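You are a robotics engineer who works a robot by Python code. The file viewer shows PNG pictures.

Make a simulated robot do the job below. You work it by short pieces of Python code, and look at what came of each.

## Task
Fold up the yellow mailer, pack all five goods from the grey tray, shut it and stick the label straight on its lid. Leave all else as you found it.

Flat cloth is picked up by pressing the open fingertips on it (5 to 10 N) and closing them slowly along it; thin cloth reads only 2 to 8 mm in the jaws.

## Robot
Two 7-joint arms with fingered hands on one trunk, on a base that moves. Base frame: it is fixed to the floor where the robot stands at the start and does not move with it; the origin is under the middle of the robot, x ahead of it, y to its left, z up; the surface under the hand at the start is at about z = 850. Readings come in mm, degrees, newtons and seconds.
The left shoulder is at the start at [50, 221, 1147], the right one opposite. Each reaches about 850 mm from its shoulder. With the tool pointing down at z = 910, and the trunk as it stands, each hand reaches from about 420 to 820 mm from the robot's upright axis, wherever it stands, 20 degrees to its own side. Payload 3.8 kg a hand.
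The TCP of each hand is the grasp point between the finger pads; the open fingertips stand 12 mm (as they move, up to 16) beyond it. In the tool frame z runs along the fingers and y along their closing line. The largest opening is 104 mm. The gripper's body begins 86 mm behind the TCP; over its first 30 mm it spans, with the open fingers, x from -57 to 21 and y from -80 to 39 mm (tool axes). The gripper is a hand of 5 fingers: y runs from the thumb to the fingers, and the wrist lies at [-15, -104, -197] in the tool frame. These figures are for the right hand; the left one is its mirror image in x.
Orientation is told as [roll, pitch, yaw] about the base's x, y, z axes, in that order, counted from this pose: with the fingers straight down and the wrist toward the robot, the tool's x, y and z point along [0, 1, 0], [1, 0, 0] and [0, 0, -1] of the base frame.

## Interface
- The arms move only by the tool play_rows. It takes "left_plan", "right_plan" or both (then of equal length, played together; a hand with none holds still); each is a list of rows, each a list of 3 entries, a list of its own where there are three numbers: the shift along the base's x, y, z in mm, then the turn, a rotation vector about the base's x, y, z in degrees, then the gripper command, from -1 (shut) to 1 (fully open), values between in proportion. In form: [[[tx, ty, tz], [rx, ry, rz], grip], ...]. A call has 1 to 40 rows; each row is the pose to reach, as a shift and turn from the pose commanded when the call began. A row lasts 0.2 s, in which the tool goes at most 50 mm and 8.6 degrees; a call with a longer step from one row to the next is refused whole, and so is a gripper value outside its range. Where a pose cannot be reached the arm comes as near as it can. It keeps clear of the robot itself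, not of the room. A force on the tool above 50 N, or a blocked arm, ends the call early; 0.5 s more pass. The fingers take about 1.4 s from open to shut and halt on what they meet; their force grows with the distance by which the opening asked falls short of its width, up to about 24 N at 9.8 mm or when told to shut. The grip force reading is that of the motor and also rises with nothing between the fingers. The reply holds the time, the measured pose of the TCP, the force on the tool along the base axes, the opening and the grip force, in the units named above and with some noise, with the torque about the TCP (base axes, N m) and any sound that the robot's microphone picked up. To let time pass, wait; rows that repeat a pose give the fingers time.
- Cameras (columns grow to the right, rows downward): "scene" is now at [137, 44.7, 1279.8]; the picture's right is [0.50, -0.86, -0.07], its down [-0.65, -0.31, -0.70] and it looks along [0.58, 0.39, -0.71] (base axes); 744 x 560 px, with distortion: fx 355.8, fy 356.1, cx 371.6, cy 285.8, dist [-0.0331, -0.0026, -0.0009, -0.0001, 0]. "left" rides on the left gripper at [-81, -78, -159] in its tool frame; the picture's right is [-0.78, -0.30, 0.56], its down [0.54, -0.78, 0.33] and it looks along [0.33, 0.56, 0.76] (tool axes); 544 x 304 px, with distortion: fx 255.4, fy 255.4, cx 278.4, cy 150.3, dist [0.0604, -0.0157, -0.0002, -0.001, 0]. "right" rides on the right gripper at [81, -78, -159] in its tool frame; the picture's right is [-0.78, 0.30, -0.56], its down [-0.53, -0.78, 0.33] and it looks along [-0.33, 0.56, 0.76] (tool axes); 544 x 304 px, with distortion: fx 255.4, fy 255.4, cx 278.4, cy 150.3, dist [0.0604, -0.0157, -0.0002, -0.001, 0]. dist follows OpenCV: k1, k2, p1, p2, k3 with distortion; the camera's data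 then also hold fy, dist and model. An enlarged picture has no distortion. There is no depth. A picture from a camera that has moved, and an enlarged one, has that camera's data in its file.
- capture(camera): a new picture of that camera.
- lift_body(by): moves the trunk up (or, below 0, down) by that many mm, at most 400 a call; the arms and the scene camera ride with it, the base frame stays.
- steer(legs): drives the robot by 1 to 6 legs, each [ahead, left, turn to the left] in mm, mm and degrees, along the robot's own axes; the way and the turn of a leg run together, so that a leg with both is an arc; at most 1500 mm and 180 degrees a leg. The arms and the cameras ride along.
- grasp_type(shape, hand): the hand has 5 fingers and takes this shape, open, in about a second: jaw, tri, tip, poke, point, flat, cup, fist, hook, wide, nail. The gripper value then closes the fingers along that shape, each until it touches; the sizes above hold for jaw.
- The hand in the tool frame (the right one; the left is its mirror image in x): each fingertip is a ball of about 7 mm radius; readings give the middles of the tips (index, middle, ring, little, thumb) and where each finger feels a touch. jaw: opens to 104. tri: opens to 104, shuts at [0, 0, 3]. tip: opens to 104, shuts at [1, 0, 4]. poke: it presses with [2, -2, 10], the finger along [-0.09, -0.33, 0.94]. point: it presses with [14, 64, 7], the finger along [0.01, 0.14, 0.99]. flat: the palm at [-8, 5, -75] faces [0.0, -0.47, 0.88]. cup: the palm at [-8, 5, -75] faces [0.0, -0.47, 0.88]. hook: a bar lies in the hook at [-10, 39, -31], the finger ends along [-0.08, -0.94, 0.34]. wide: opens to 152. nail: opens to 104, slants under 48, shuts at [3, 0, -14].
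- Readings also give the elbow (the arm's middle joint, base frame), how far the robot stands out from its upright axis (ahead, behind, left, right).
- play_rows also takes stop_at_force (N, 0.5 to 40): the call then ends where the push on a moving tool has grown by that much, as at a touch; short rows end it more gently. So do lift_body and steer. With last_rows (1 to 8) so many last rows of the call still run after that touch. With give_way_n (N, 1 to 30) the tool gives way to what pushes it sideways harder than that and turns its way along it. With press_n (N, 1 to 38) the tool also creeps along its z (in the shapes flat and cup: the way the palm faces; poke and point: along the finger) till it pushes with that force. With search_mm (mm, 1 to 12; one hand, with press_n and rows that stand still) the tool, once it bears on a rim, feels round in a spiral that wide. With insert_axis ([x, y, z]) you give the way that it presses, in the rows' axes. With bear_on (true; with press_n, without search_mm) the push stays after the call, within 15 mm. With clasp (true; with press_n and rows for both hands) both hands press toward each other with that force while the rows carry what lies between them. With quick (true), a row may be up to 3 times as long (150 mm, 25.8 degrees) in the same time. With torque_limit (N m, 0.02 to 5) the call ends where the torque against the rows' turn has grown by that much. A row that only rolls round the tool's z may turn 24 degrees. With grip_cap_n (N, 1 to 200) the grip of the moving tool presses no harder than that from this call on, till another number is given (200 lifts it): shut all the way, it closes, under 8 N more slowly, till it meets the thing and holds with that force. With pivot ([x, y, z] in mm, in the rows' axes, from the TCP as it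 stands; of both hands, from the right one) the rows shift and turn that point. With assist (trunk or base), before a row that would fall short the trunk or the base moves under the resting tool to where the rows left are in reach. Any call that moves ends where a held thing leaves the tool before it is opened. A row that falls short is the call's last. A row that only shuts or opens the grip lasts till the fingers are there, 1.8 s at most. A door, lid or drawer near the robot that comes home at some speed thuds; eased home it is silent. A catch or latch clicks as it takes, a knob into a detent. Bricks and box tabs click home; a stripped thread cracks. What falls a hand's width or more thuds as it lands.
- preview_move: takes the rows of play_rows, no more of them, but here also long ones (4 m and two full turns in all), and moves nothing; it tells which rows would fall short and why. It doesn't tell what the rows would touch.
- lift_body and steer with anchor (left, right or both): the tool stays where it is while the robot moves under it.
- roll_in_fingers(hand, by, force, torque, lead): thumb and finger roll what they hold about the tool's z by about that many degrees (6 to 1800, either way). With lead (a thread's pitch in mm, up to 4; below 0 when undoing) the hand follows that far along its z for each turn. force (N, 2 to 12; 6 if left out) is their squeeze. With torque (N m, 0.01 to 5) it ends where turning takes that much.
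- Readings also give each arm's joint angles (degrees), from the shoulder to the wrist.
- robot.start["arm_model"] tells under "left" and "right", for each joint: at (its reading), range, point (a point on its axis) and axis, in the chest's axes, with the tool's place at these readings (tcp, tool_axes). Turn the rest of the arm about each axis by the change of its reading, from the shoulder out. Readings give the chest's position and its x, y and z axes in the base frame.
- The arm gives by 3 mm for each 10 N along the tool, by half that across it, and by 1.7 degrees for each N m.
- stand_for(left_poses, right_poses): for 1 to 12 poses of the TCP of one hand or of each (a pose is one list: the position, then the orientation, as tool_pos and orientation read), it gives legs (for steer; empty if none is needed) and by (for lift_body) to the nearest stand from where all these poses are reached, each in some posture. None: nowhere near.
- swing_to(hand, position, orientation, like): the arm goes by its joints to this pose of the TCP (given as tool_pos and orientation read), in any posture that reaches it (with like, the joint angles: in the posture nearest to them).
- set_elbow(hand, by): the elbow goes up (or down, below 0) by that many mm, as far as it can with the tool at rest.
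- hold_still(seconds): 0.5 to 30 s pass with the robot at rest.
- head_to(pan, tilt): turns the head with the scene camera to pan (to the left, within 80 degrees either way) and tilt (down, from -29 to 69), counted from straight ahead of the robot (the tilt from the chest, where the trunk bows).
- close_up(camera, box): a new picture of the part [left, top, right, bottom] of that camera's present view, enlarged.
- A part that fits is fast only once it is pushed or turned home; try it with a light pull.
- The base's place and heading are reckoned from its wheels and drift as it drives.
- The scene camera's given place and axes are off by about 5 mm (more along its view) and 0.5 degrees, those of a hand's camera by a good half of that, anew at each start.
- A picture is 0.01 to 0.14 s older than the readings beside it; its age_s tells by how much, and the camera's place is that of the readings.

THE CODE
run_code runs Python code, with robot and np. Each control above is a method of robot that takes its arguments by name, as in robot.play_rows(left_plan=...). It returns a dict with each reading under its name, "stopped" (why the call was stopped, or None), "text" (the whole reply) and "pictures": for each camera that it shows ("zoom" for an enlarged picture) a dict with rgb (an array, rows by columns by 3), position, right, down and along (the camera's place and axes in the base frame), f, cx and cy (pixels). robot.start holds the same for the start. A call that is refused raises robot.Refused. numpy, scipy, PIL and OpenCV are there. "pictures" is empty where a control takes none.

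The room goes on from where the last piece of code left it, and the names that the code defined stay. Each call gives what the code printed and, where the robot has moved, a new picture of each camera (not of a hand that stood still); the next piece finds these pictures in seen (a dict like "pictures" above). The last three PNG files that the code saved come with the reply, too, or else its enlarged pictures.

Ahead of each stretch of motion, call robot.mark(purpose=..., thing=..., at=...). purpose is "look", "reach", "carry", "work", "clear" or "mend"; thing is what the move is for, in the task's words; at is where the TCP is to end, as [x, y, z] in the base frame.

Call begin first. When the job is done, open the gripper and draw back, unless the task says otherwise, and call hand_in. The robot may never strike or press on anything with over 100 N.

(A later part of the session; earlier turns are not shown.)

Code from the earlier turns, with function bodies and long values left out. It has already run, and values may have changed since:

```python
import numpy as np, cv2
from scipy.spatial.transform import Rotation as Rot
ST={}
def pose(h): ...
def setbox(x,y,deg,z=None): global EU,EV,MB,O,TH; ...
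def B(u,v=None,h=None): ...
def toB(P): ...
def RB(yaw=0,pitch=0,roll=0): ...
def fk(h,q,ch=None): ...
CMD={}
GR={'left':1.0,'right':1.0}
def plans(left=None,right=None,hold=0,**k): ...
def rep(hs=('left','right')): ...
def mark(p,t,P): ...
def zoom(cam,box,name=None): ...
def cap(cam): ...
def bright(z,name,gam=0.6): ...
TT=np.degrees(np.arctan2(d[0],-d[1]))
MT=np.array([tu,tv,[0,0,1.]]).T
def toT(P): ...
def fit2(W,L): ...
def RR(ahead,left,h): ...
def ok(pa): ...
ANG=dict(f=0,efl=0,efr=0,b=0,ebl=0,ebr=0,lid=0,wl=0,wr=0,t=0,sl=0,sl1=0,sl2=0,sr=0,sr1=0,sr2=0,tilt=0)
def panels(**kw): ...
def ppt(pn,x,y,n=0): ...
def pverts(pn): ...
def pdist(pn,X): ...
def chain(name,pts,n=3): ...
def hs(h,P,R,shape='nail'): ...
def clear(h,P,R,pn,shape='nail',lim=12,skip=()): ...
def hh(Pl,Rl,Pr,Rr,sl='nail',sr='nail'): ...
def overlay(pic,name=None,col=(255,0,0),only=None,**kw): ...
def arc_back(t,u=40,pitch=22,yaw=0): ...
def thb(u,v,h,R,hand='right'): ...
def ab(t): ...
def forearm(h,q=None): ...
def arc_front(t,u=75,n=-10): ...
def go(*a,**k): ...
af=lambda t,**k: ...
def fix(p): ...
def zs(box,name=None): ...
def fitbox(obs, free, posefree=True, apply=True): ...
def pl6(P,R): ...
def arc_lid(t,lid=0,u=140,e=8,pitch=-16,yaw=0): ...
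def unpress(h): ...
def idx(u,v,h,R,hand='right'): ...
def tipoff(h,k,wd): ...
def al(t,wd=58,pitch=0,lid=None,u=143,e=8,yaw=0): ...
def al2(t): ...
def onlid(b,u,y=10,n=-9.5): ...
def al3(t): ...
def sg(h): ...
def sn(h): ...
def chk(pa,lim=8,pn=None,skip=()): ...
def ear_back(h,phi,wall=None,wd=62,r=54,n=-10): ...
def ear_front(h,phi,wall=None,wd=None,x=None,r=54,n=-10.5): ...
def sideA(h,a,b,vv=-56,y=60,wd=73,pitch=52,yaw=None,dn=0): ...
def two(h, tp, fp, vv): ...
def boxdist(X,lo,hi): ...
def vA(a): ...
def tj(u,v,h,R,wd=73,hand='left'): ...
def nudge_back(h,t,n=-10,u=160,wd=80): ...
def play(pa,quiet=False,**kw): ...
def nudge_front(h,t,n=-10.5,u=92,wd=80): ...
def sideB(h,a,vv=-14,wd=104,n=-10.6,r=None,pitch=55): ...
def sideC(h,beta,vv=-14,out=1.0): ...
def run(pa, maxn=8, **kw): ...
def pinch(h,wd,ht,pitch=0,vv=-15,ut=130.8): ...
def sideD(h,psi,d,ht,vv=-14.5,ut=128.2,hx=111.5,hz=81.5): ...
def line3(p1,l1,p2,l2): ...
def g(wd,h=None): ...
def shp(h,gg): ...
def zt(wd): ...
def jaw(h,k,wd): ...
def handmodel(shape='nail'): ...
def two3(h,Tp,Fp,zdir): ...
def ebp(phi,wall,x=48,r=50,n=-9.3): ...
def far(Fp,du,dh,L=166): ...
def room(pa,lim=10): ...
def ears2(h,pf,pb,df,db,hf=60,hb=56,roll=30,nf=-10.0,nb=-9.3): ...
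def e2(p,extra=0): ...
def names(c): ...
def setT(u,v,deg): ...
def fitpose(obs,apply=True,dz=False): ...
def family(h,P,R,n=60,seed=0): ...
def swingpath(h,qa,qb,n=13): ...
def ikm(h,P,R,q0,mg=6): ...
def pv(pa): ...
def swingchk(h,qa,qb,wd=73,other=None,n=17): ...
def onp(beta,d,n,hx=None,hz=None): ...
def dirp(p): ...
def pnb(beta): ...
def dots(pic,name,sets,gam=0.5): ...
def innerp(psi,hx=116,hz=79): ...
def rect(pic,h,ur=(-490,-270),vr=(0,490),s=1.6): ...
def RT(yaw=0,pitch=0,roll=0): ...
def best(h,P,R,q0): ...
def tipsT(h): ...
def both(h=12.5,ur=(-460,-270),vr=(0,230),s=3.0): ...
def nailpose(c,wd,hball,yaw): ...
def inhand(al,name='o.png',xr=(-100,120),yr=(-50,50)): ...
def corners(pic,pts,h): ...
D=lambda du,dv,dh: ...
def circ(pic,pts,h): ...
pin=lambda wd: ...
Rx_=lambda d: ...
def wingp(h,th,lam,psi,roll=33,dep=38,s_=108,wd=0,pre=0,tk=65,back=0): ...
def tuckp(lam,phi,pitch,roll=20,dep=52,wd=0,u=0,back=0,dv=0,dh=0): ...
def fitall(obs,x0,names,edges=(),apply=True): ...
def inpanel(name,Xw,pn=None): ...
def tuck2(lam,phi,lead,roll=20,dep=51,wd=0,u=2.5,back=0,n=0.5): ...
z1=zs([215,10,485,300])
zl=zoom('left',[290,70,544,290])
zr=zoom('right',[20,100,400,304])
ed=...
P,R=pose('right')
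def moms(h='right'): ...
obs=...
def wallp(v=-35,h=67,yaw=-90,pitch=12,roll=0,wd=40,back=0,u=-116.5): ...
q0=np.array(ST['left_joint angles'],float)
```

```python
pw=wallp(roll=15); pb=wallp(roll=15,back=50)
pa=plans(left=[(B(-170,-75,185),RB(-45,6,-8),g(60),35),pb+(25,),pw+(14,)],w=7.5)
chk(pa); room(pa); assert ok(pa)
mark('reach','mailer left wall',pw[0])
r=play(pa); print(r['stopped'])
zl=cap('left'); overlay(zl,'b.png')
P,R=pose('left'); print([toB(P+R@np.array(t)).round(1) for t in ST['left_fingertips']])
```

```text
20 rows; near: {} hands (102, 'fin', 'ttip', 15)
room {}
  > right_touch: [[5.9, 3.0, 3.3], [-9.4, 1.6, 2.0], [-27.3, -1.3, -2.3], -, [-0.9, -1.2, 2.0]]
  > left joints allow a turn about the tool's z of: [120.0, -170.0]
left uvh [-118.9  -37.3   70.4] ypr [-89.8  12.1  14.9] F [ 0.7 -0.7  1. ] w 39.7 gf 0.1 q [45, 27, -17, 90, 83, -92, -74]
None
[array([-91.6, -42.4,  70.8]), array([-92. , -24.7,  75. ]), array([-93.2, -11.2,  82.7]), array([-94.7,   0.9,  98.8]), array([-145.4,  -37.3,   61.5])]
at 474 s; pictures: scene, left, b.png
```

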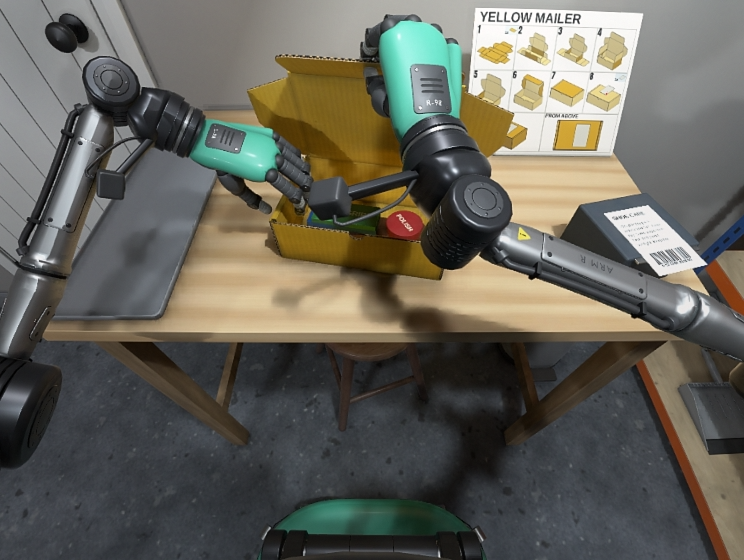

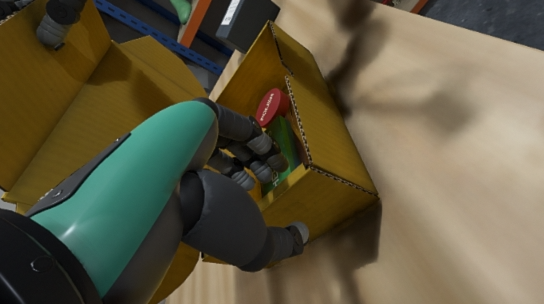

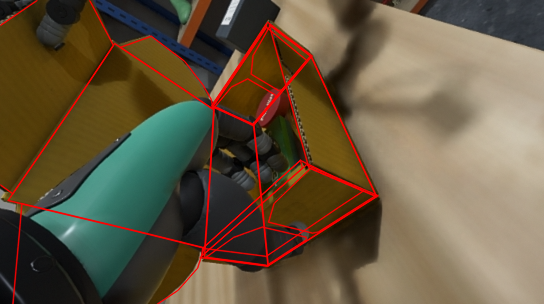

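```python
pw2=wallp(roll=15,h=63,wd=0)
mark('work','mailer tuck flap',tuck2(8,80,0)[0])
pa=plans(left=[(pw2[0],pw2[1],-1)],hold=2)
r=run(pa); print(ST.get('left_touch'))
P,R=CMD['right'][:2]
for ld in (12,17,22):
    p=tuck2(10.6,40,ld,dep=51,u=3.5); print(ld,toB(p[0]).round(1),toB(P).round(1),np.degrees(Rot.from_matrix(MB.T@p[1]@R.T@MB).as_rotvec()).round(1))
seq=[(10,55,6),(8,80,-14),(6,115,-42)]
q=np.array(ST['right_joint angles'],float)
for s in seq:
    p=tuck2(*s); q,e1,e2_=ikm('right',p[0],p[1],q); print(s,toB(p[0]).round(0),q.round(0),round(e1,1),(MB.T@p[1][:,2]).round(2),hh(*pose('left'),p[0],p[1],shp('left',-1),shp('right',-1)))
```

```text
> left_mean force: [-0.32, -1.12, 0.16]
  > left_touch: [[-3.0, 3.9, 3.9], [10.8, 4.5, 2.8], [27.1, 6.6, 0.0], -, [0.8, -4.9, 4.3]]
  > right_mean force: [-1.76, 0.96, 6.92]
  > right_touch: [[5.7, 3.4, 2.5], [-9.6, 0.4, 2.1], [-26.8, -1.5, -1.7], -, [0.4, -0.8, 2.4]]
  > left joints allow a turn about the tool's z of: [120.0, -170.0]
left uvh [-119.6  -37.3   66.1] ypr [-90.2  12.   15. ] F [ 0.5  1.4 -0.7] w 2.7 gf 24.3 q [45, 27, -17, 90, 82, -92, -74]
[[-3.0, 3.9, 3.9], [10.8, 4.5, 2.8], [27.1, 6.6, 0.0], None, [0.8, -4.9, 4.3]]
12 [  4.5   5.8 251.8] [  1.8   9.3 244. ] [ -5.9   1.3 -10.1]
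17 [  4.5   5.7 251.6] [  1.8   9.3 244. ] [ -1.3   3.  -11.1]
22 [  4.5   5.6 251.3] [  1.8   9.3 244. ] [  3.3   4.8 -12. ]
(10, 55, 6) [  4.   0. 241.] [ 55.  30. -68. 122. -48. -70.  88.] 0.0 [-0.3  0.9 -0.3] (113, 'fin', 'ttip')
(8, 80, -14) [  3.   1. 222.] [ 56.  34. -71. 121. -52. -66.  88.] 0.0 [-0.3  0.9 -0.3] (104, 'fin', 'ttip')
(6, 115, -42) [  3.  13. 194.] [ 56.  34. -76. 115. -60. -64.  86.] 0.0 [-0.2  0.9 -0.2] (93, 'fin', 'itip')
at 476 s; pictures: scene, left
```

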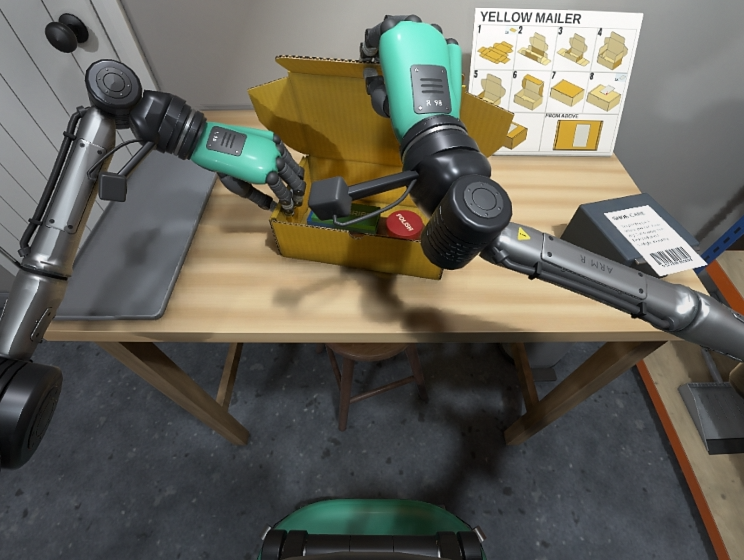

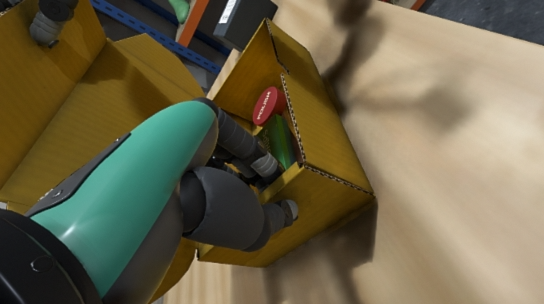

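```python
Rr0=CMD['right'][1].copy(); off=MB@np.array([-1.5,2.5,-6.])
def tk3(lam,phi,dp,yaw=0,wd=0,o=1.,dep=51,n=0.5):
    R_=MB@Rot.from_euler('z',yaw,degrees=True).as_matrix()@Rx_(dp)@MB.T@Rr0
    c=np.array(ppt(panels(lid=lam,t=phi)['t'],3.5,dep,n),float)
    return (B(*c)-R_@np.array([0,0,3.])+o*off,R_,g(wd))
wps=[tk3(10,55,2,-1)+(7,),tk3(9,70,4,-2)+(8,),tk3(8,85,6,-2)+(8,)]
pa=plans(right=wps,w=5,hold=2); assert ok(pa)
r=run(pa); print(r['stopped'],MB.T@ST['right_mean force'],MB.T@ST['left_mean force'])
ANG.update(lid=8,t=85); moms()
z1=zs([215,10,485,300]); overlay(z1,'a.png')
zl=cap('left'); overlay(zl,'b.png')
pr=cap('right'); overlay(pr,'c.png')
```

```text
> left_mean force: [1.97, -1.28, 0.2]
  > left_touch: [[-8.6, 3.9, 4.1], [10.4, 4.8, 3.2], [28.2, 6.5, 0.4], -, [0.0, -6.0, 3.5]]
  > right_mean force: [-2.16, 1.43, 9.96]
  > right_touch: [[6.5, -1.4, 4.2], [-14.6, 4.4, 8.5], [-28.7, 4.1, 2.5], [-43.1, 0.3, -10.8], [0.6, -3.9, -1.0]]
  > right joints allow a turn about the tool's z of: [120.0, -140.0]
right uvh [  3.   -0.8 216.7] ypr [ 4.2 74.7 22.3] F [-1.3 -1.6 10.5] w 3.0 gf 24.1 q [53, 36, -70, 120, -56, -60, 99]
None [-1.6 -2.  10. ] [1.5 1.8 0.2]
on card F [  1.6   2.  -10. ] M [-323.  201.  100.]
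t [234. 226. 196.]
lid [147. 457. 228.]
base [-752.  583.  107.]
at 478 s; pictures: scene, right, a.png, b.png, c.png
```

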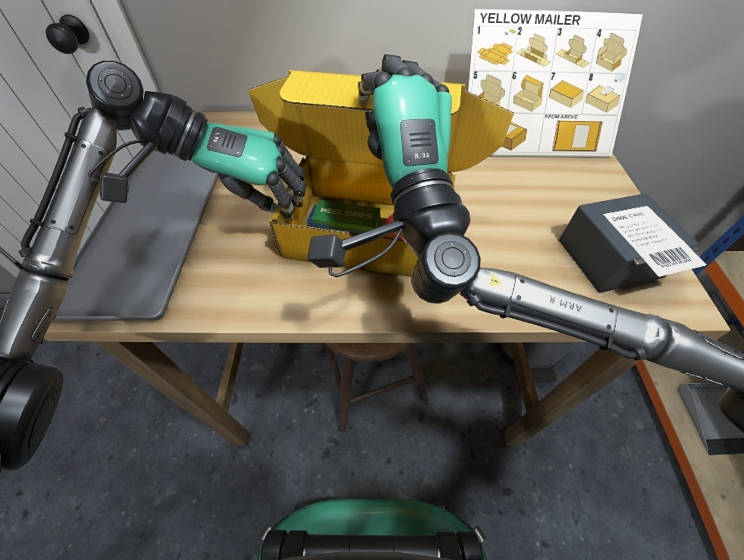

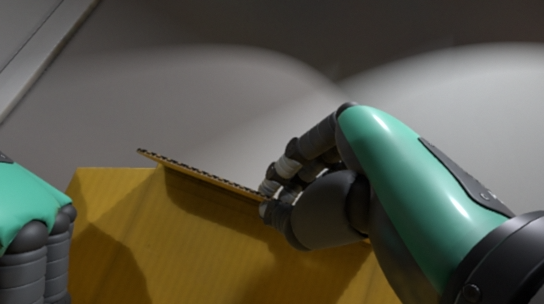

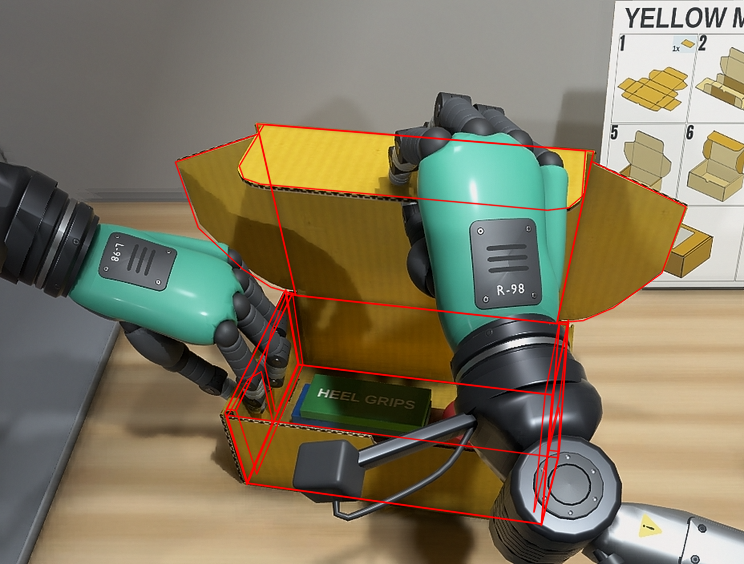

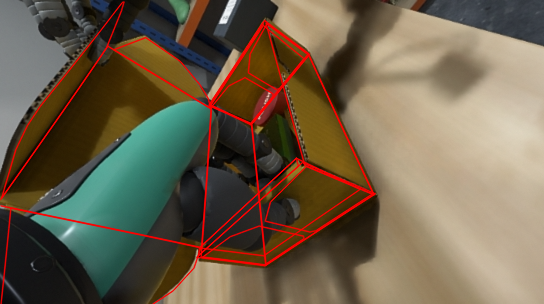

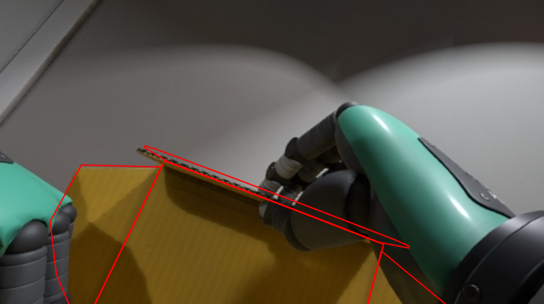

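```python
print(toT(ST['right_elbow']).round(0),toT(ST['left_elbow']).round(0))
wps=[tk3(7,102,10,-2,o=0.7)+(8,),tk3(6,120,14,-2,o=0.7)+(8,)]
pa=plans(right=wps,w=5,hold=2); assert ok(pa)
q=np.array(ST['right_joint angles'],float); q,e1,e2_=ikm('right',wps[-1][0],wps[-1][1],q); print(q.round(0),toT(fk('right',q)[2]).round(0) if np.size(fk('right',q)[2])==3 else [toT(x).round(0) for x in fk('right',q)[2]])
print(hh(*pose('left'),wps[-1][0],wps[-1][1],shp('left',-1),shp('right',-1)))
```

```text
[ 379. -131.  133.] [-338. -136.  104.]
[ 53.  36. -74. 111. -71. -60. 111.] [array([ 159., -316.,  299.]), array([ 228., -316.,  299.]), array([ 279., -265.,  249.]), array([ 374., -131.,  124.]), array([283., -73., 107.]), array([ 73.,   3., 110.]), array([ 61.,  49., 136.])]
(89, 'fin', 'ttip')
at 478 s; pictures: scene
```

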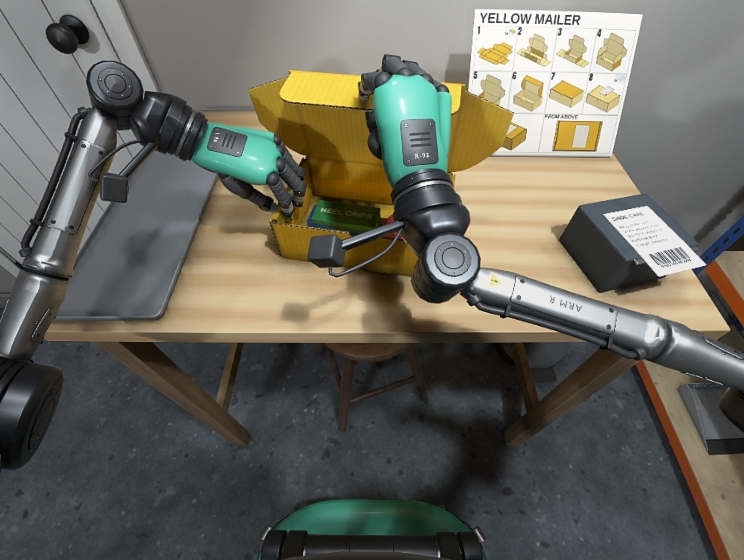

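```python
wps=[tk3(7,102,9,-2,o=0.7)+(8,),tk3(6,120,11,-2,o=0.7)+(8,)]
pa=plans(right=wps,w=5,hold=2); assert ok(pa)
r=run(pa,grip_cap_n=9); print(r['stopped'],MB.T@ST['right_mean force'],MB.T@ST['left_mean force'])
ANG.update(lid=6,t=120); moms()
z1=zs([215,10,485,300]); overlay(z1,'a.png')
zl=cap('left'); overlay(zl,'b.png')
pr=cap('right'); overlay(pr,'c.png')
```

```text
> left_mean force: [2.55, -0.84, -0.17]
  > left_touch: [[-7.3, 3.8, 4.0], [11.4, 5.1, 2.8], [28.0, 6.5, 0.2], -, [0.0, -6.1, 4.3]]
  > right_mean force: [-2.35, 0.22, 15.48]
  > right_touch: [[3.9, 1.9, 5.9], [-16.3, 13.0, 14.0], [-31.3, 15.1, 8.3], [-45.9, 10.3, -6.1], [0.1, -9.6, -8.3]]
  > right joints allow a turn about the tool's z of: [130.0, -140.0]
right uvh [  4.7  12.  195.3] ypr [ 7.6 80.4 18.2] F [-0.6 -2.4 14.9] w 7.2 gf 9.1 q [51, 36, -72, 113, -69, -59, 107]
None [-0.4 -2.3 15.5] [ 1.1  2.5 -0.2]
on card F [  0.4   2.3 -15.5] M [-696.  286.  140.]
t [ 97. 348. 172.]
lid [ -2. 411. 178.]
base [-1335.   445.   146.]
at 480 s; pictures: scene, right, a.png, b.png, c.png
```

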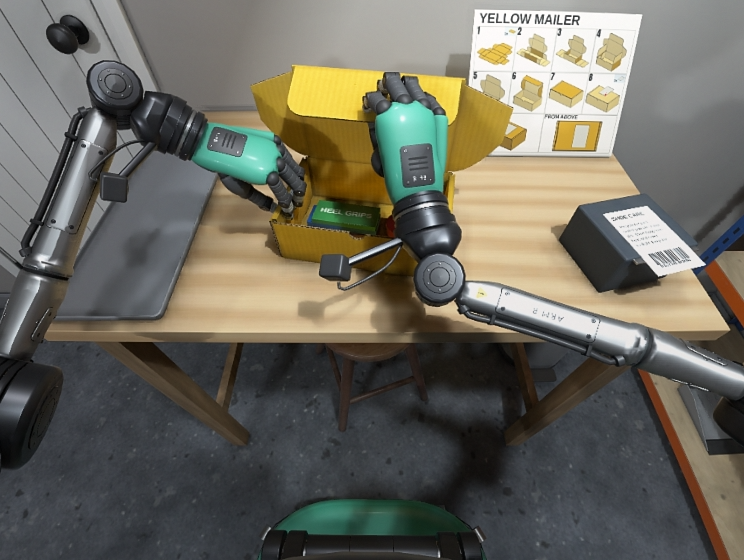

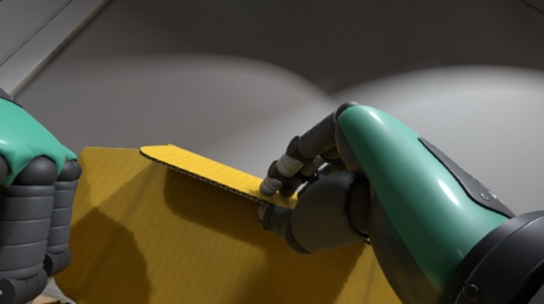

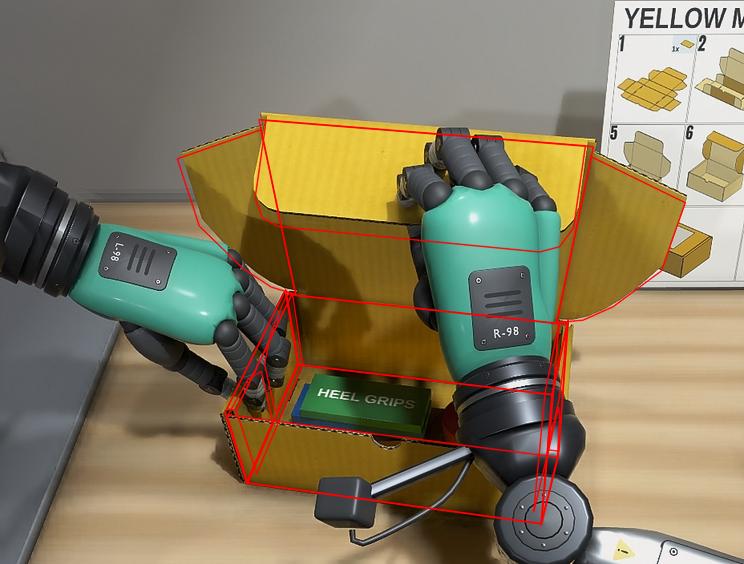

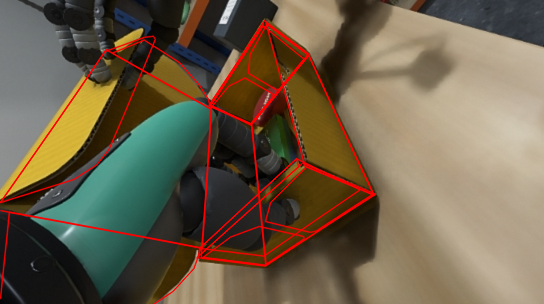

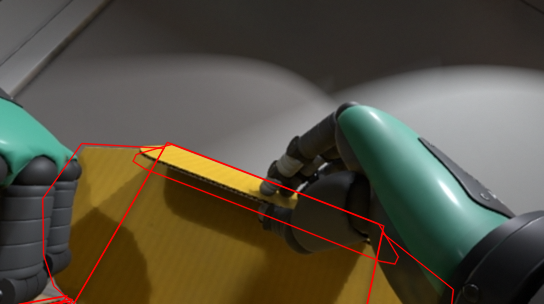

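```python
TB=toT(B(0,0,0))[:2].tolist()+[TH-TT]; print(TB)
def x2test(roll,psis,lams,dep=38,s_=108):
    ths=[0,8,25,50,75,93,93,93]
    for h in ('left','right'):
        q=np.array([50,34,-2,112,57,-99,44.]) if h=='left' else np.array([66,30,-30,105,60,-80,40.]); o=[]
        for th,ps,lam in zip(ths,psis,lams):
            (P,R,gg),pn=wingp(h,th,lam,ps,roll=roll,dep=dep,s_=s_); q,e1,e2_=ikm(h,P,R,q,mg=3); o.append((int(q[1]),int(q[3]),int(q[5]),round(e1+e2_,1)))
        print(h,o)
    print([hh(*wingp('left',th,lam,ps,roll=roll)[0][:2],*wingp('right',th,lam,ps,roll=roll)[0][:2],shp('left',-1),shp('right',-1))[:2] for th,ps,lam in zip(ths,psis,lams)])
psis=[0,-18,-38,-54,-62,-66,-66,-66]; lams=[0,0,2,4,6,8,25,42]
for pose_ in (TB,[5,150,0],[5,175,0]):
    setT(*pose_); print(pose_); x2test(42,psis,lams)
setT(*TB)
```

```text
[-3.5044935864754505, 184.10837890374137, np.float64(-9.74667351971776)]
[-3.5044935864754505, 184.10837890374137, np.float64(-9.74667351971776)]
left [(18, 73, -84, np.float64(0.0)), (18, 91, -81, np.float64(0.0)), (16, 106, -83, np.float64(0.0)), (12, 115, -88, np.float64(0.0)), (9, 118, -91, np.float64(0.0)), (8, 119, -92, np.float64(0.0)), (16, 128, -70, np.float64(0.0)), (21, 125, -51, np.float64(0.0))]
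right [(37, 104, -73, np.float64(0.0)), (35, 114, -80, np.float64(0.0)), (30, 121, -94, np.float64(0.0)), (23, 122, -108, np.float64(0.0)), (11, 120, -111, np.float64(0.0)), (6, 117, -111, np.float64(0.0)), (15, 123, -102, np.float64(0.0)), (23, 119, -96, np.float64(0.0))]
[(272, 'itip'), (277, 'ttip'), (208, 'cam'), (128, 'cam'), (72, 'cam'), (35, 'cam'), (35, 'cam'), (35, 'cam')]
[5, 150, 0]
left [(24, 99, -84, np.float64(0.0)), (23, 111, -85, np.float64(0.0)), (19, 122, -91, np.float64(0.0)), (15, 127, -99, np.float64(0.0)), (13, 127, -104, np.float64(0.0)), (11, 126, -106, np.float64(0.0)), (22, 133, -91, np.float64(0.0)), (31, 129, -82, np.float64(0.0))]
right [(37, 100, -74, np.float64(0.0)), (37, 112, -76, np.float64(0.0)), (33, 123, -87, np.float64(0.0)), (28, 127, -100, np.float64(0.0)), (24, 127, -107, np.float64(0.0)), (21, 126, -110, np.float64(0.0)), (31, 133, -99, np.float64(0.0)), (37, 129, -92, np.float64(0.0))]
[(272, 'itip'), (277, 'ttip'), (208, 'cam'), (128, 'cam'), (72, 'cam'), (35, 'cam'), (35, 'cam'), (35, 'cam')]
[5, 175, 0]
left [(23, 92, -83, np.float64(0.0)), (21, 105, -83, np.float64(0.0)), (18, 117, -88, np.float64(0.0)), (14, 121, -97, np.float64(0.0)), (11, 122, -101, np.float64(0.0)), (9, 121, -103, np.float64(0.0)), (20, 129, -88, np.float64(0.0)), (29, 125, -78, np.float64(0.0))]
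right [(35, 93, -73, np.float64(0.0)), (35, 106, -75, np.float64(0.0)), (32, 117, -85, np.float64(0.0)), (26, 122, -97, np.float64(0.0)), (22, 122, -104, np.float64(0.0)), (20, 121, -107, np.float64(0.0)), (29, 129, -96, np.float64(0.0)), (35, 125, -88, np.float64(0.0))]
[(272, 'itip'), (277, 'ttip'), (208, 'cam'), (128, 'cam'), (72, 'cam'), (35, 'cam'), (35, 'cam'), (35, 'cam')]
at 480 s; pictures: none, as the robot has not moved
```

```python
Pc,Rc_=CMD['right'][0].copy(),CMD['right'][1].copy(); print(toB(Pc))
Rm=MB@Rx_(-8)@MB.T@Rc_
wps=[(B(4,6,210),Rc_,g(26),8),(B(6,-12,230),Rm,g(48),12),(B(20,-62,250),Rm,g(50),25),(B(130,-70,275),RB(0,35,35),g(50),40),(B(205,5,265),RB(5,5,42),g(44),40)]
pa=plans(right=wps,w=7); 
chk({'right':pa['right'][8:]},pn=panels(lid=3,t=62)); room(pa); assert ok(pa)
for p in pa['right'][:12]: print(toB(p[0]).round(0),round((p[2]+1)*52))
```

```text
[  3.8  17.7 186.2]
12 rows; near: {} hands (122, 'fin', 'ttip', 0)
room {}
PREVIEW right hand would fall short: row 11, 12, 13, 14, 15, 16, 17, 18, 19, 20 (row 11: joint 4 at its end (1 is at the shoulder); short by 9.0 mm and 3.0 degrees; another posture of the arm reaches the last pose; with assist the robot looks for a place from which the rows are in reach)
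right fingertips at the last pose, as now bent (base frame): [[505.0, 92.0, 1117.0], [517.0, 83.0, 1105.0], [521.0, 68.0, 1097.0], [520.0, 48.0, 1095.0], [490.0, 82.0, 1111.0]]
Traceback (most recent call last):
  File "code221", line 5, in <module>
    chk({'right':pa['right'][8:]},pn=panels(lid=3,t=62)); room(pa); assert ok(pa)
                                                                           ~~^^^^
AssertionError
at 480 s; pictures: scene
```

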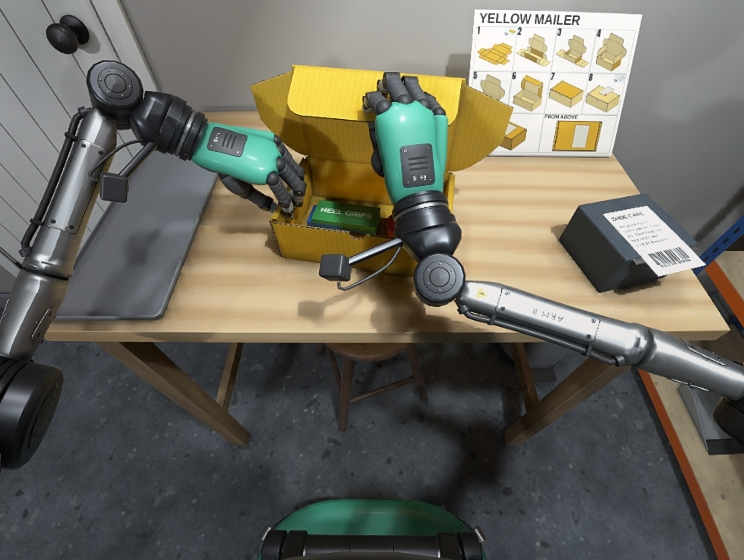

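```python
Rm2=MB@Rx_(-20)@MB.T@Rc_
wps=[(B(4,6,210),Rc_,g(26),8),(B(6,-10,232),Rm,g(48),12),(B(14,-30,256),Rm2,g(50),20),(B(110,-25,290),RB(5,28,30),g(50),40),(B(205,40,265),RB(10,3,42),g(44),40)]
pa=plans(right=wps,w=7); 
chk({'right':pa['right'][7:]},pn=panels(lid=3,t=62)); chk({'right':pa['right'][9:]},pn=panels(lid=3,t=50)); room(pa); print(ok(pa))
q=np.array(ST['right_joint angles'],float)
for p in pa['right']:
    q,e1,e2_=ikm('right',p[0],p[1],q); print(toB(p[0]).round(0),round((p[2]+1)*52),q.round(0),round(e1,1))
```

```text
11 rows; near: {} hands (114, 'fin', 'ttip', 0)
9 rows; near: {} hands (156, 'fin', 'ttip', 0)
room {}
True
[  4.  17. 188.] 2 [ 51.  35. -72. 113. -67. -58. 108.] 0.0
[  4.  13. 195.] 9 [ 51.  36. -71. 114. -66. -58. 106.] 0.0
[  4.  10. 202.] 17 [ 52.  36. -71. 115. -65. -59. 105.] 0.0
[  4.   7. 209.] 24 [ 52.  36. -71. 117. -64. -59. 104.] 0.0
[  5.   1. 217.] 33 [ 52.  36. -70. 120. -58. -60. 100.] 0.0
[  6.  -6. 227.] 43 [ 53.  37. -69. 123. -51. -61.  95.] 0.0
[  8. -15. 238.] 49 [ 55.  37. -67. 127. -41. -64.  90.] 0.0
[ 13. -26. 252.] 50 [ 57.  36. -64. 132. -29. -70.  84.] 0.0
[ 28. -29. 261.] 50 [ 59.  39. -59. 135. -15. -72.  82.] 0.0
[ 48. -28. 268.] 50 [ 60.  44. -53. 138.  -1. -72.  81.] 0.0
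[ 69. -27. 276.] 50 [ 64.  49. -49. 138.  14. -71.  81.] 0.8
[ 90. -26. 283.] 50 [ 65.  54. -44. 137.  28. -70.  79.] 0.0
[110. -25. 290.] 50 [ 67.  57. -39. 135.  42. -69.  76.] 0.0
[133.  -9. 284.] 49 [ 65.  61. -36. 130.  54. -63.  71.] 0.0
[155.   6. 278.] 47 [ 63.  63. -33. 123.  66. -61.  64.] 0.0
[178.  21. 272.] 46 [ 62.  64. -31. 116.  77. -61.  56.] 0.0
[198.  35. 267.] 44 [ 62.  63. -30. 108.  85. -64.  49.] 0.0
[205.  40. 265.] 44 [ 63.  62. -30. 105.  88. -65.  46.] 0.0
at 480 s; pictures: scene
```

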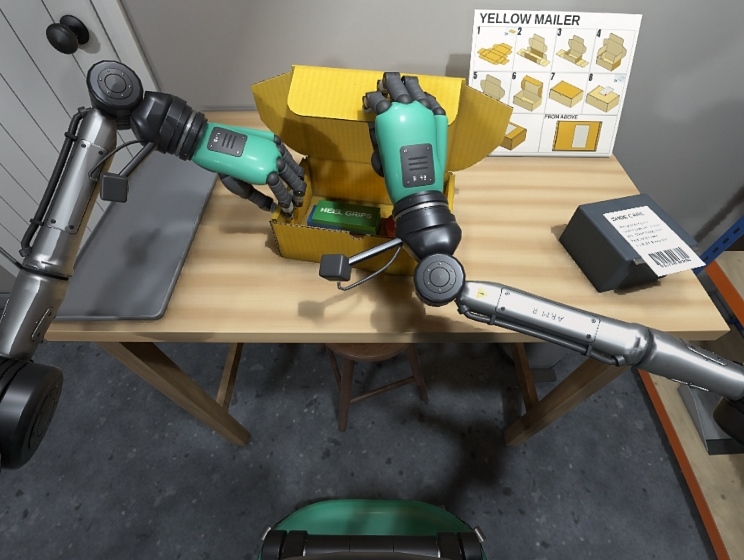

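```python
mark('clear','mailer tuck flap',wps[-1][0])
r=run(pa,grip_cap_n=200); print(r['stopped'])
ANG.update(lid=3,t=62)
z1=zs([215,10,545,300]); overlay(z1,'a.png')
zl=cap('left'); overlay(zl,'b.png')
pr=cap('right'); overlay(pr,'c.png')
```

```text
> left_touch: [[-6.7, 4.2, 4.2], [11.4, 3.6, 2.7], [26.8, 5.0, -0.4], -, [-0.4, -6.4, 4.8]]
  > right joints allow a turn about the tool's z of: [140.0, -120.0]
right uvh [208.6  38.4 264.8] ypr [10.3  2.9 42.2] F [-0.7  0.5  0.2] w 44.0 gf 0.0 q [60, 61, -27, 106, 87, -67, 46]
None
at 484 s; pictures: scene, right, a.png, b.png, c.png
```

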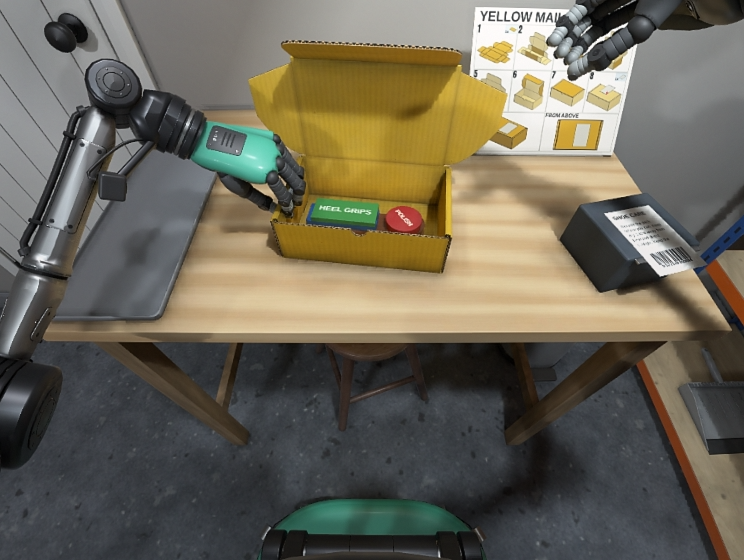

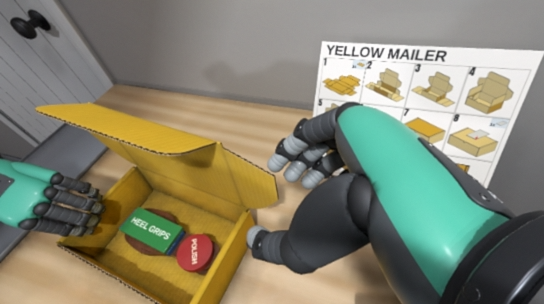

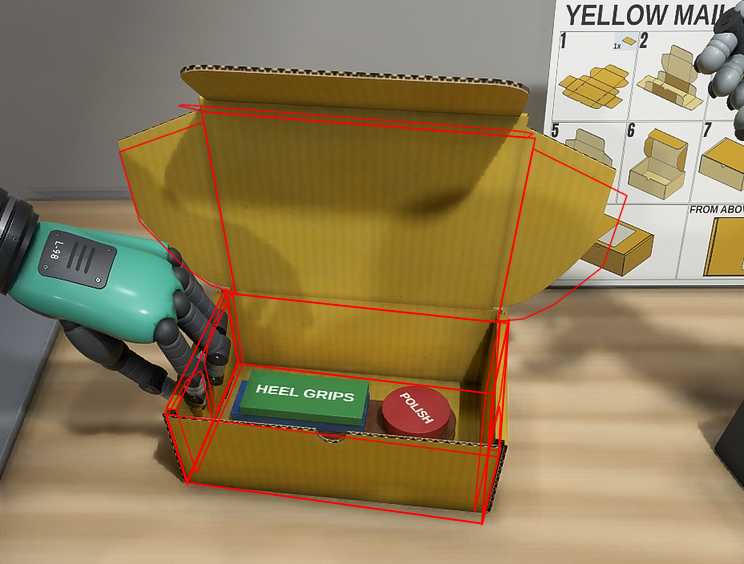

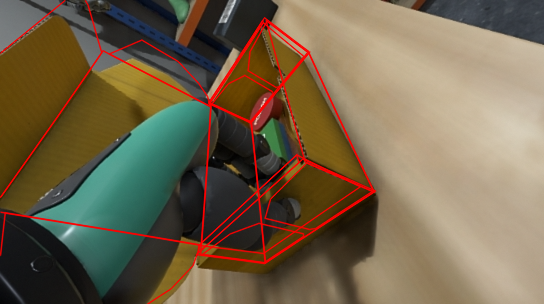

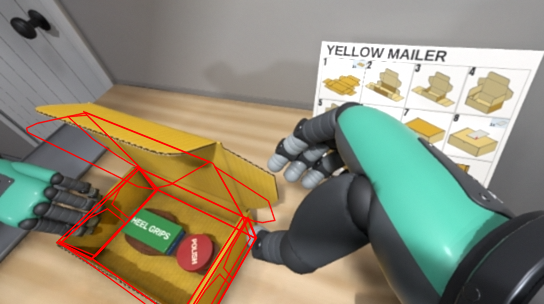

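```python
bright(z1,'a.png',0.8); zr=zoom('right',[20,85,300,304]); bright(zr,'c.png',0.7)
zw=zs([430,130,490,190]); bright(zw,'b.png',0.7)
```

```text
at 484 s; pictures: a.png, c.png, b.png
```

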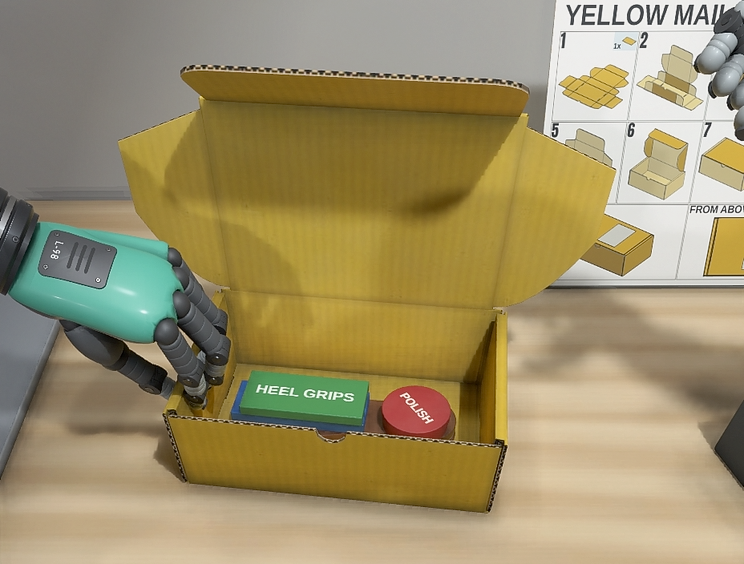

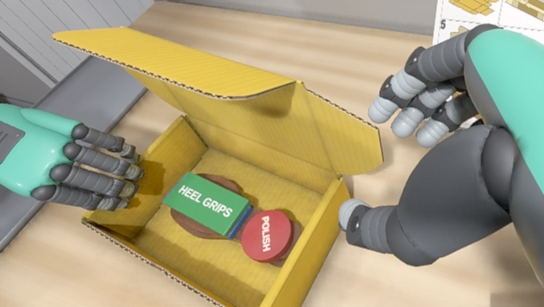

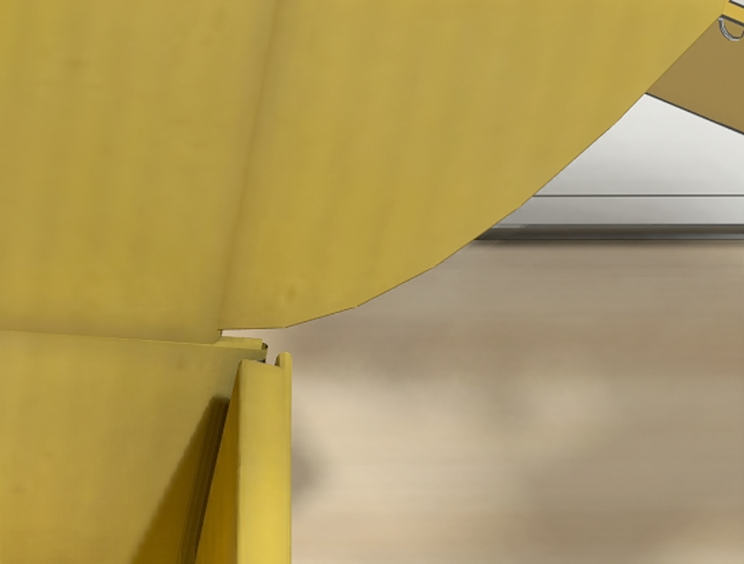

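```python
obs=[(z1,(185,482),(-121,-76,0)),(z1,(491,513),(121,-76,0)),(z1,(164,413),(-121,-76,79)),(z1,(507,444),(121,-76,79)),(z1,(507,313),(121,73,81)),
(z1,(199,97),('lid',-111,143.5)),(z1,(527,115),('lid',111,143.5)),(z1,(119,143),('wl',114,66)),(z1,(615,169),('wr',114,66)),
(zr,(302,81),('lid',111,143.5)),(zr,(122,27),('lid',-111,143.5)),(zr,(378,130),('wr',114,66)),(zr,(383,163),('wr',61,66)),(zr,(81,222),(-121,-76,79)),(zr,(181,117),(-119,73,81)),(zr,(345,180),(121,73,81))]
ed=[(zr,(100,55),('t',-90,69.5),('t',90,69.5)),(zr,(200,90),('t',-90,69.5),('t',90,69.5)),(z1,(250,72),('t',-90,69.5),('t',90,69.5)),(z1,(480,84),('t',-90,69.5),('t',90,69.5))]
x=fitall(obs,[0,58,2,0],['lid','t','wl','wr'],ed)
overlay(z1,'a.png'); overlay(zr,'c.png'); rep()
```

```text
pose [ -3.9 189.6  -6.3] {'lid': np.float64(-3.8), 't': np.float64(59.7), 'wl': np.float64(-1.3), 'wr': np.float64(1.2)} res [2.3, 4.6, -1.7, 1.4, 1.2, 2.1, 0.1, 0.2, -2.1, -2.0, -0.6, 3.2, 0.1, 1.9, -0.8, -0.7, -0.7, 1.7, 3.8, 1.0, 1.8, 0.6, 2.3, -0.5, 1.9, 2.0, -0.8, -1.5, 0.1, -2.2, -3.5, -2.3, -0.0, 0.2, -0.5, 0.3]
left uvh [-118.3  -34.3   65.8] ypr [-93.6  12.   14.9] F [0.8 0.1 0.5] w 1.8 gf 23.5 q [45, 27, -17, 90, 82, -92, -74]
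right uvh [211.5  20.4 264.8] ypr [ 6.8  2.9 42.2] F [-0.6  0.5  0.2] w 44.0 gf 0.0 q [60, 61, -27, 106, 87, -67, 46]
at 484 s; pictures: a.png, c.png
```

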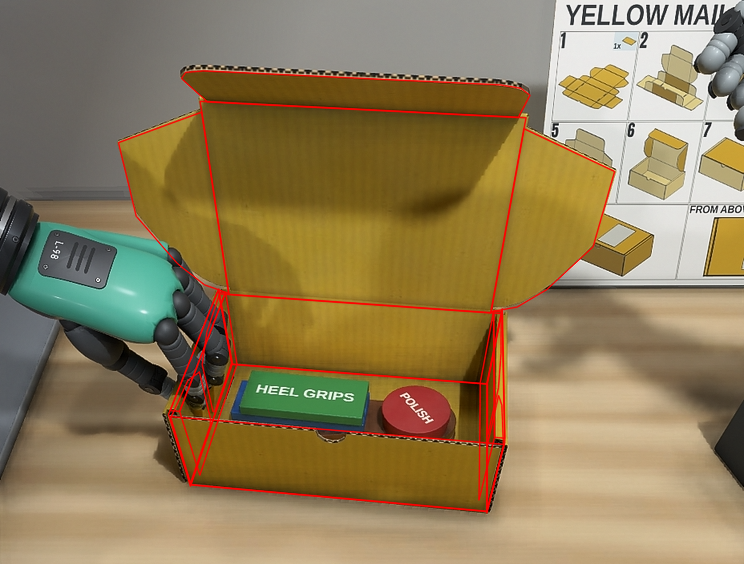

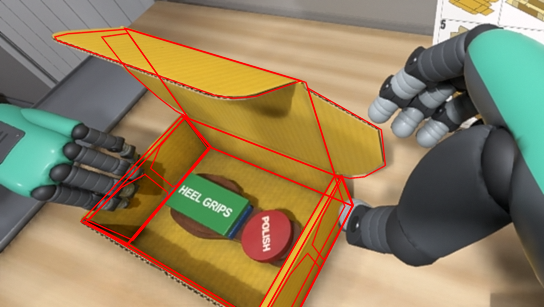

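```python
Pc,Rc_=CMD['left'][0].copy(),CMD['left'][1].copy()
Rz=Rot.from_euler('z',7,degrees=True).as_matrix()
Pn=Pc+MT@np.array([4,-29,0.])
pa=plans(left=[(Pn,Rz@Rc_,-1,8)],hold=1); assert ok(pa)
mark('carry','yellow mailer',Pn)
r=run(pa); print(r['stopped'])
setT(-3,173,0)
z1=zs([215,10,545,300]); overlay(z1,'a.png')
pr=cap('right'); overlay(pr,'c.png')
```

```text
> left_touch: [[-5.4, 3.7, 3.8], [10.7, 3.6, 1.9], [26.9, 5.0, -0.8], -, [-0.5, -6.3, 4.2]]
  > left joints allow a turn about the tool's z of: [140.0, -160.0]
left uvh [-112.1  -62.7   67.8] ypr [-86.3  11.9  14.6] F [ 0.4 -0.1 -0.2] w 1.9 gf 24.4 q [37, 30, -14, 103, 79, -88, -64]
None
at 486 s; pictures: scene, left, a.png, c.png
```

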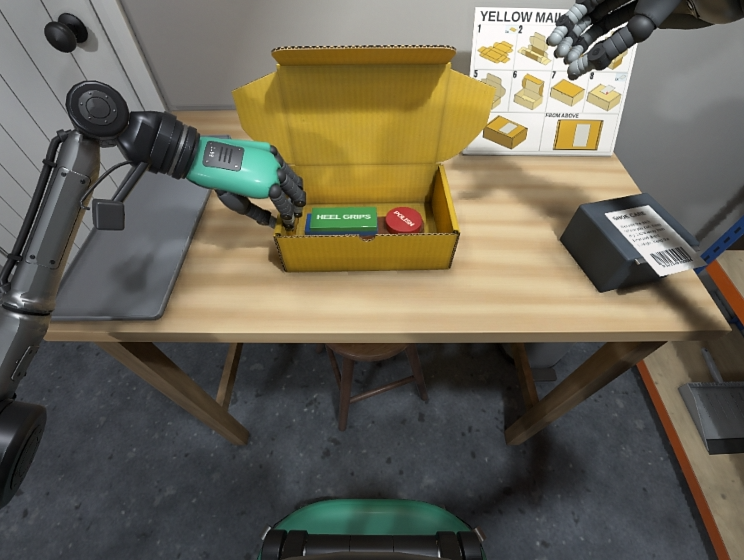

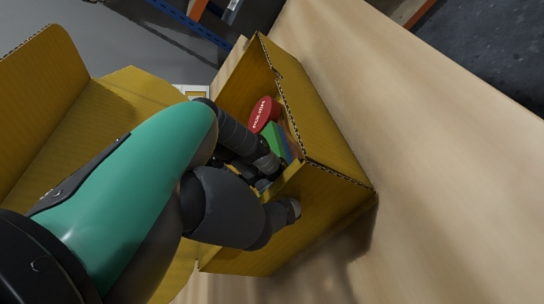

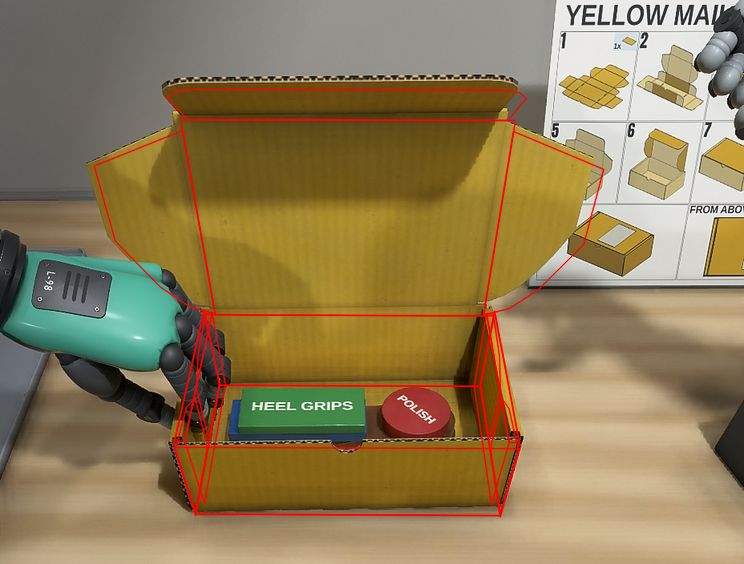

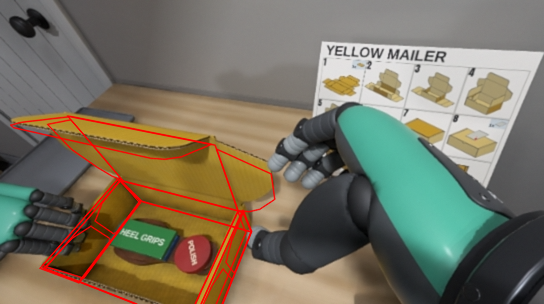

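```python
setT(-5,179,1.4)
Pc,Rc_=CMD['left'][0].copy(),CMD['left'][1].copy(); print(toB(Pc))
pb,_=wingp('left',0,-4,0,roll=42,wd=44,back=62)
wps=[(Pc,Rc_,g(34),10),(Pc-Rc_[:,2]*40,Rc_,g(40),22),(B(-190,-30,175),RB(-45,6,-10),g(44),35),(B(-225,45,238),RB(-5,0,-38),g(44),35),pb+(25,)]
pa=plans(left=wps,w=7.5)
chk({'left':pa['left'][4:]}); room(pa); print(ok(pa),len(pa['left']),toB(pb[0]))
```

```text
[-116.9  -36.5   65.8]
17 rows; near: {} hands (308, 'fin', 'ttip', 0)
room {}
True 21 [-191.5   86.5  233.3]
at 486 s; pictures: scene
```

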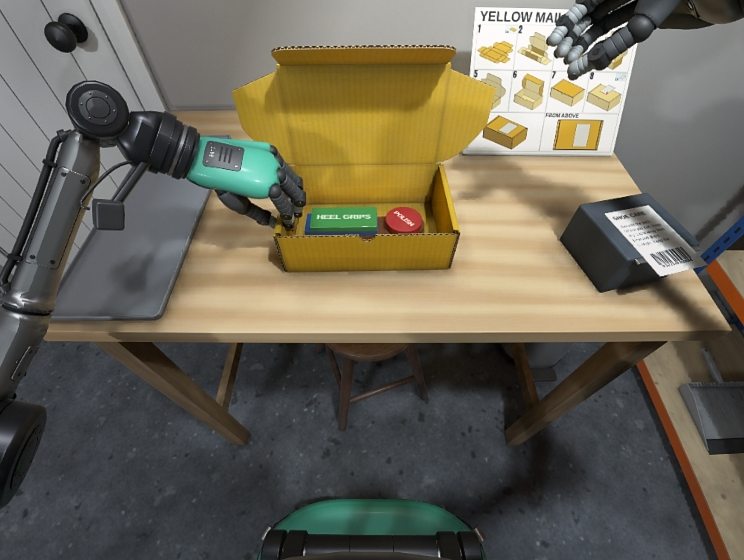

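```python
pbr,_=wingp('right',0,-4,0,roll=42,wd=44,back=62)
pa['left']=pa['left'][:4]+[pa['left'][3]]+pa['left'][4:]
pr_=plans(right=[pbr+(12,)])['right']; N=len(pa['left'])
pa['right']=[(CMD['right'][0],CMD['right'][1],GR['right'])]*(N-len(pr_))+pr_
chk({k:v[5:] for k,v in pa.items()}); assert ok(pa)
mark('reach','mailer lid wings',pb[0])
r=run(pa); print(r['stopped'])
z1=zs([215,10,545,300]); bright(z1,'a.png',0.8)
zl=zoom('left',[270,60,544,304]); bright(zl,'b.png',0.7)
zr=zoom('right',[0,60,274,304]); bright(zr,'c.png',0.7)
```

```text
17 rows; near: {} hands (305, 'fin', 'ttip', 0)
  > left joints allow a turn about the tool's z of: [80.0, -100.0]
  > right joints allow a turn about the tool's z of: [90.0, -80.0]
left uvh [-191.9   85.9  233.1] ypr [  0.2  -4.  -42.1] F [0.  0.5 1.5] w 43.7 gf 0.1 q [61, 27, -7, 84, 60, -90, 34]
right uvh [192.2  86.7 230.5] ypr [ 0.1 -4.2 42. ] F [ 0.7 -0.3 -0.1] w 43.9 gf 0.1 q [73, 44, -37, 81, 82, -72, 39]
None
at 492 s; pictures: scene, right, left, a.png, b.png, c.png
```

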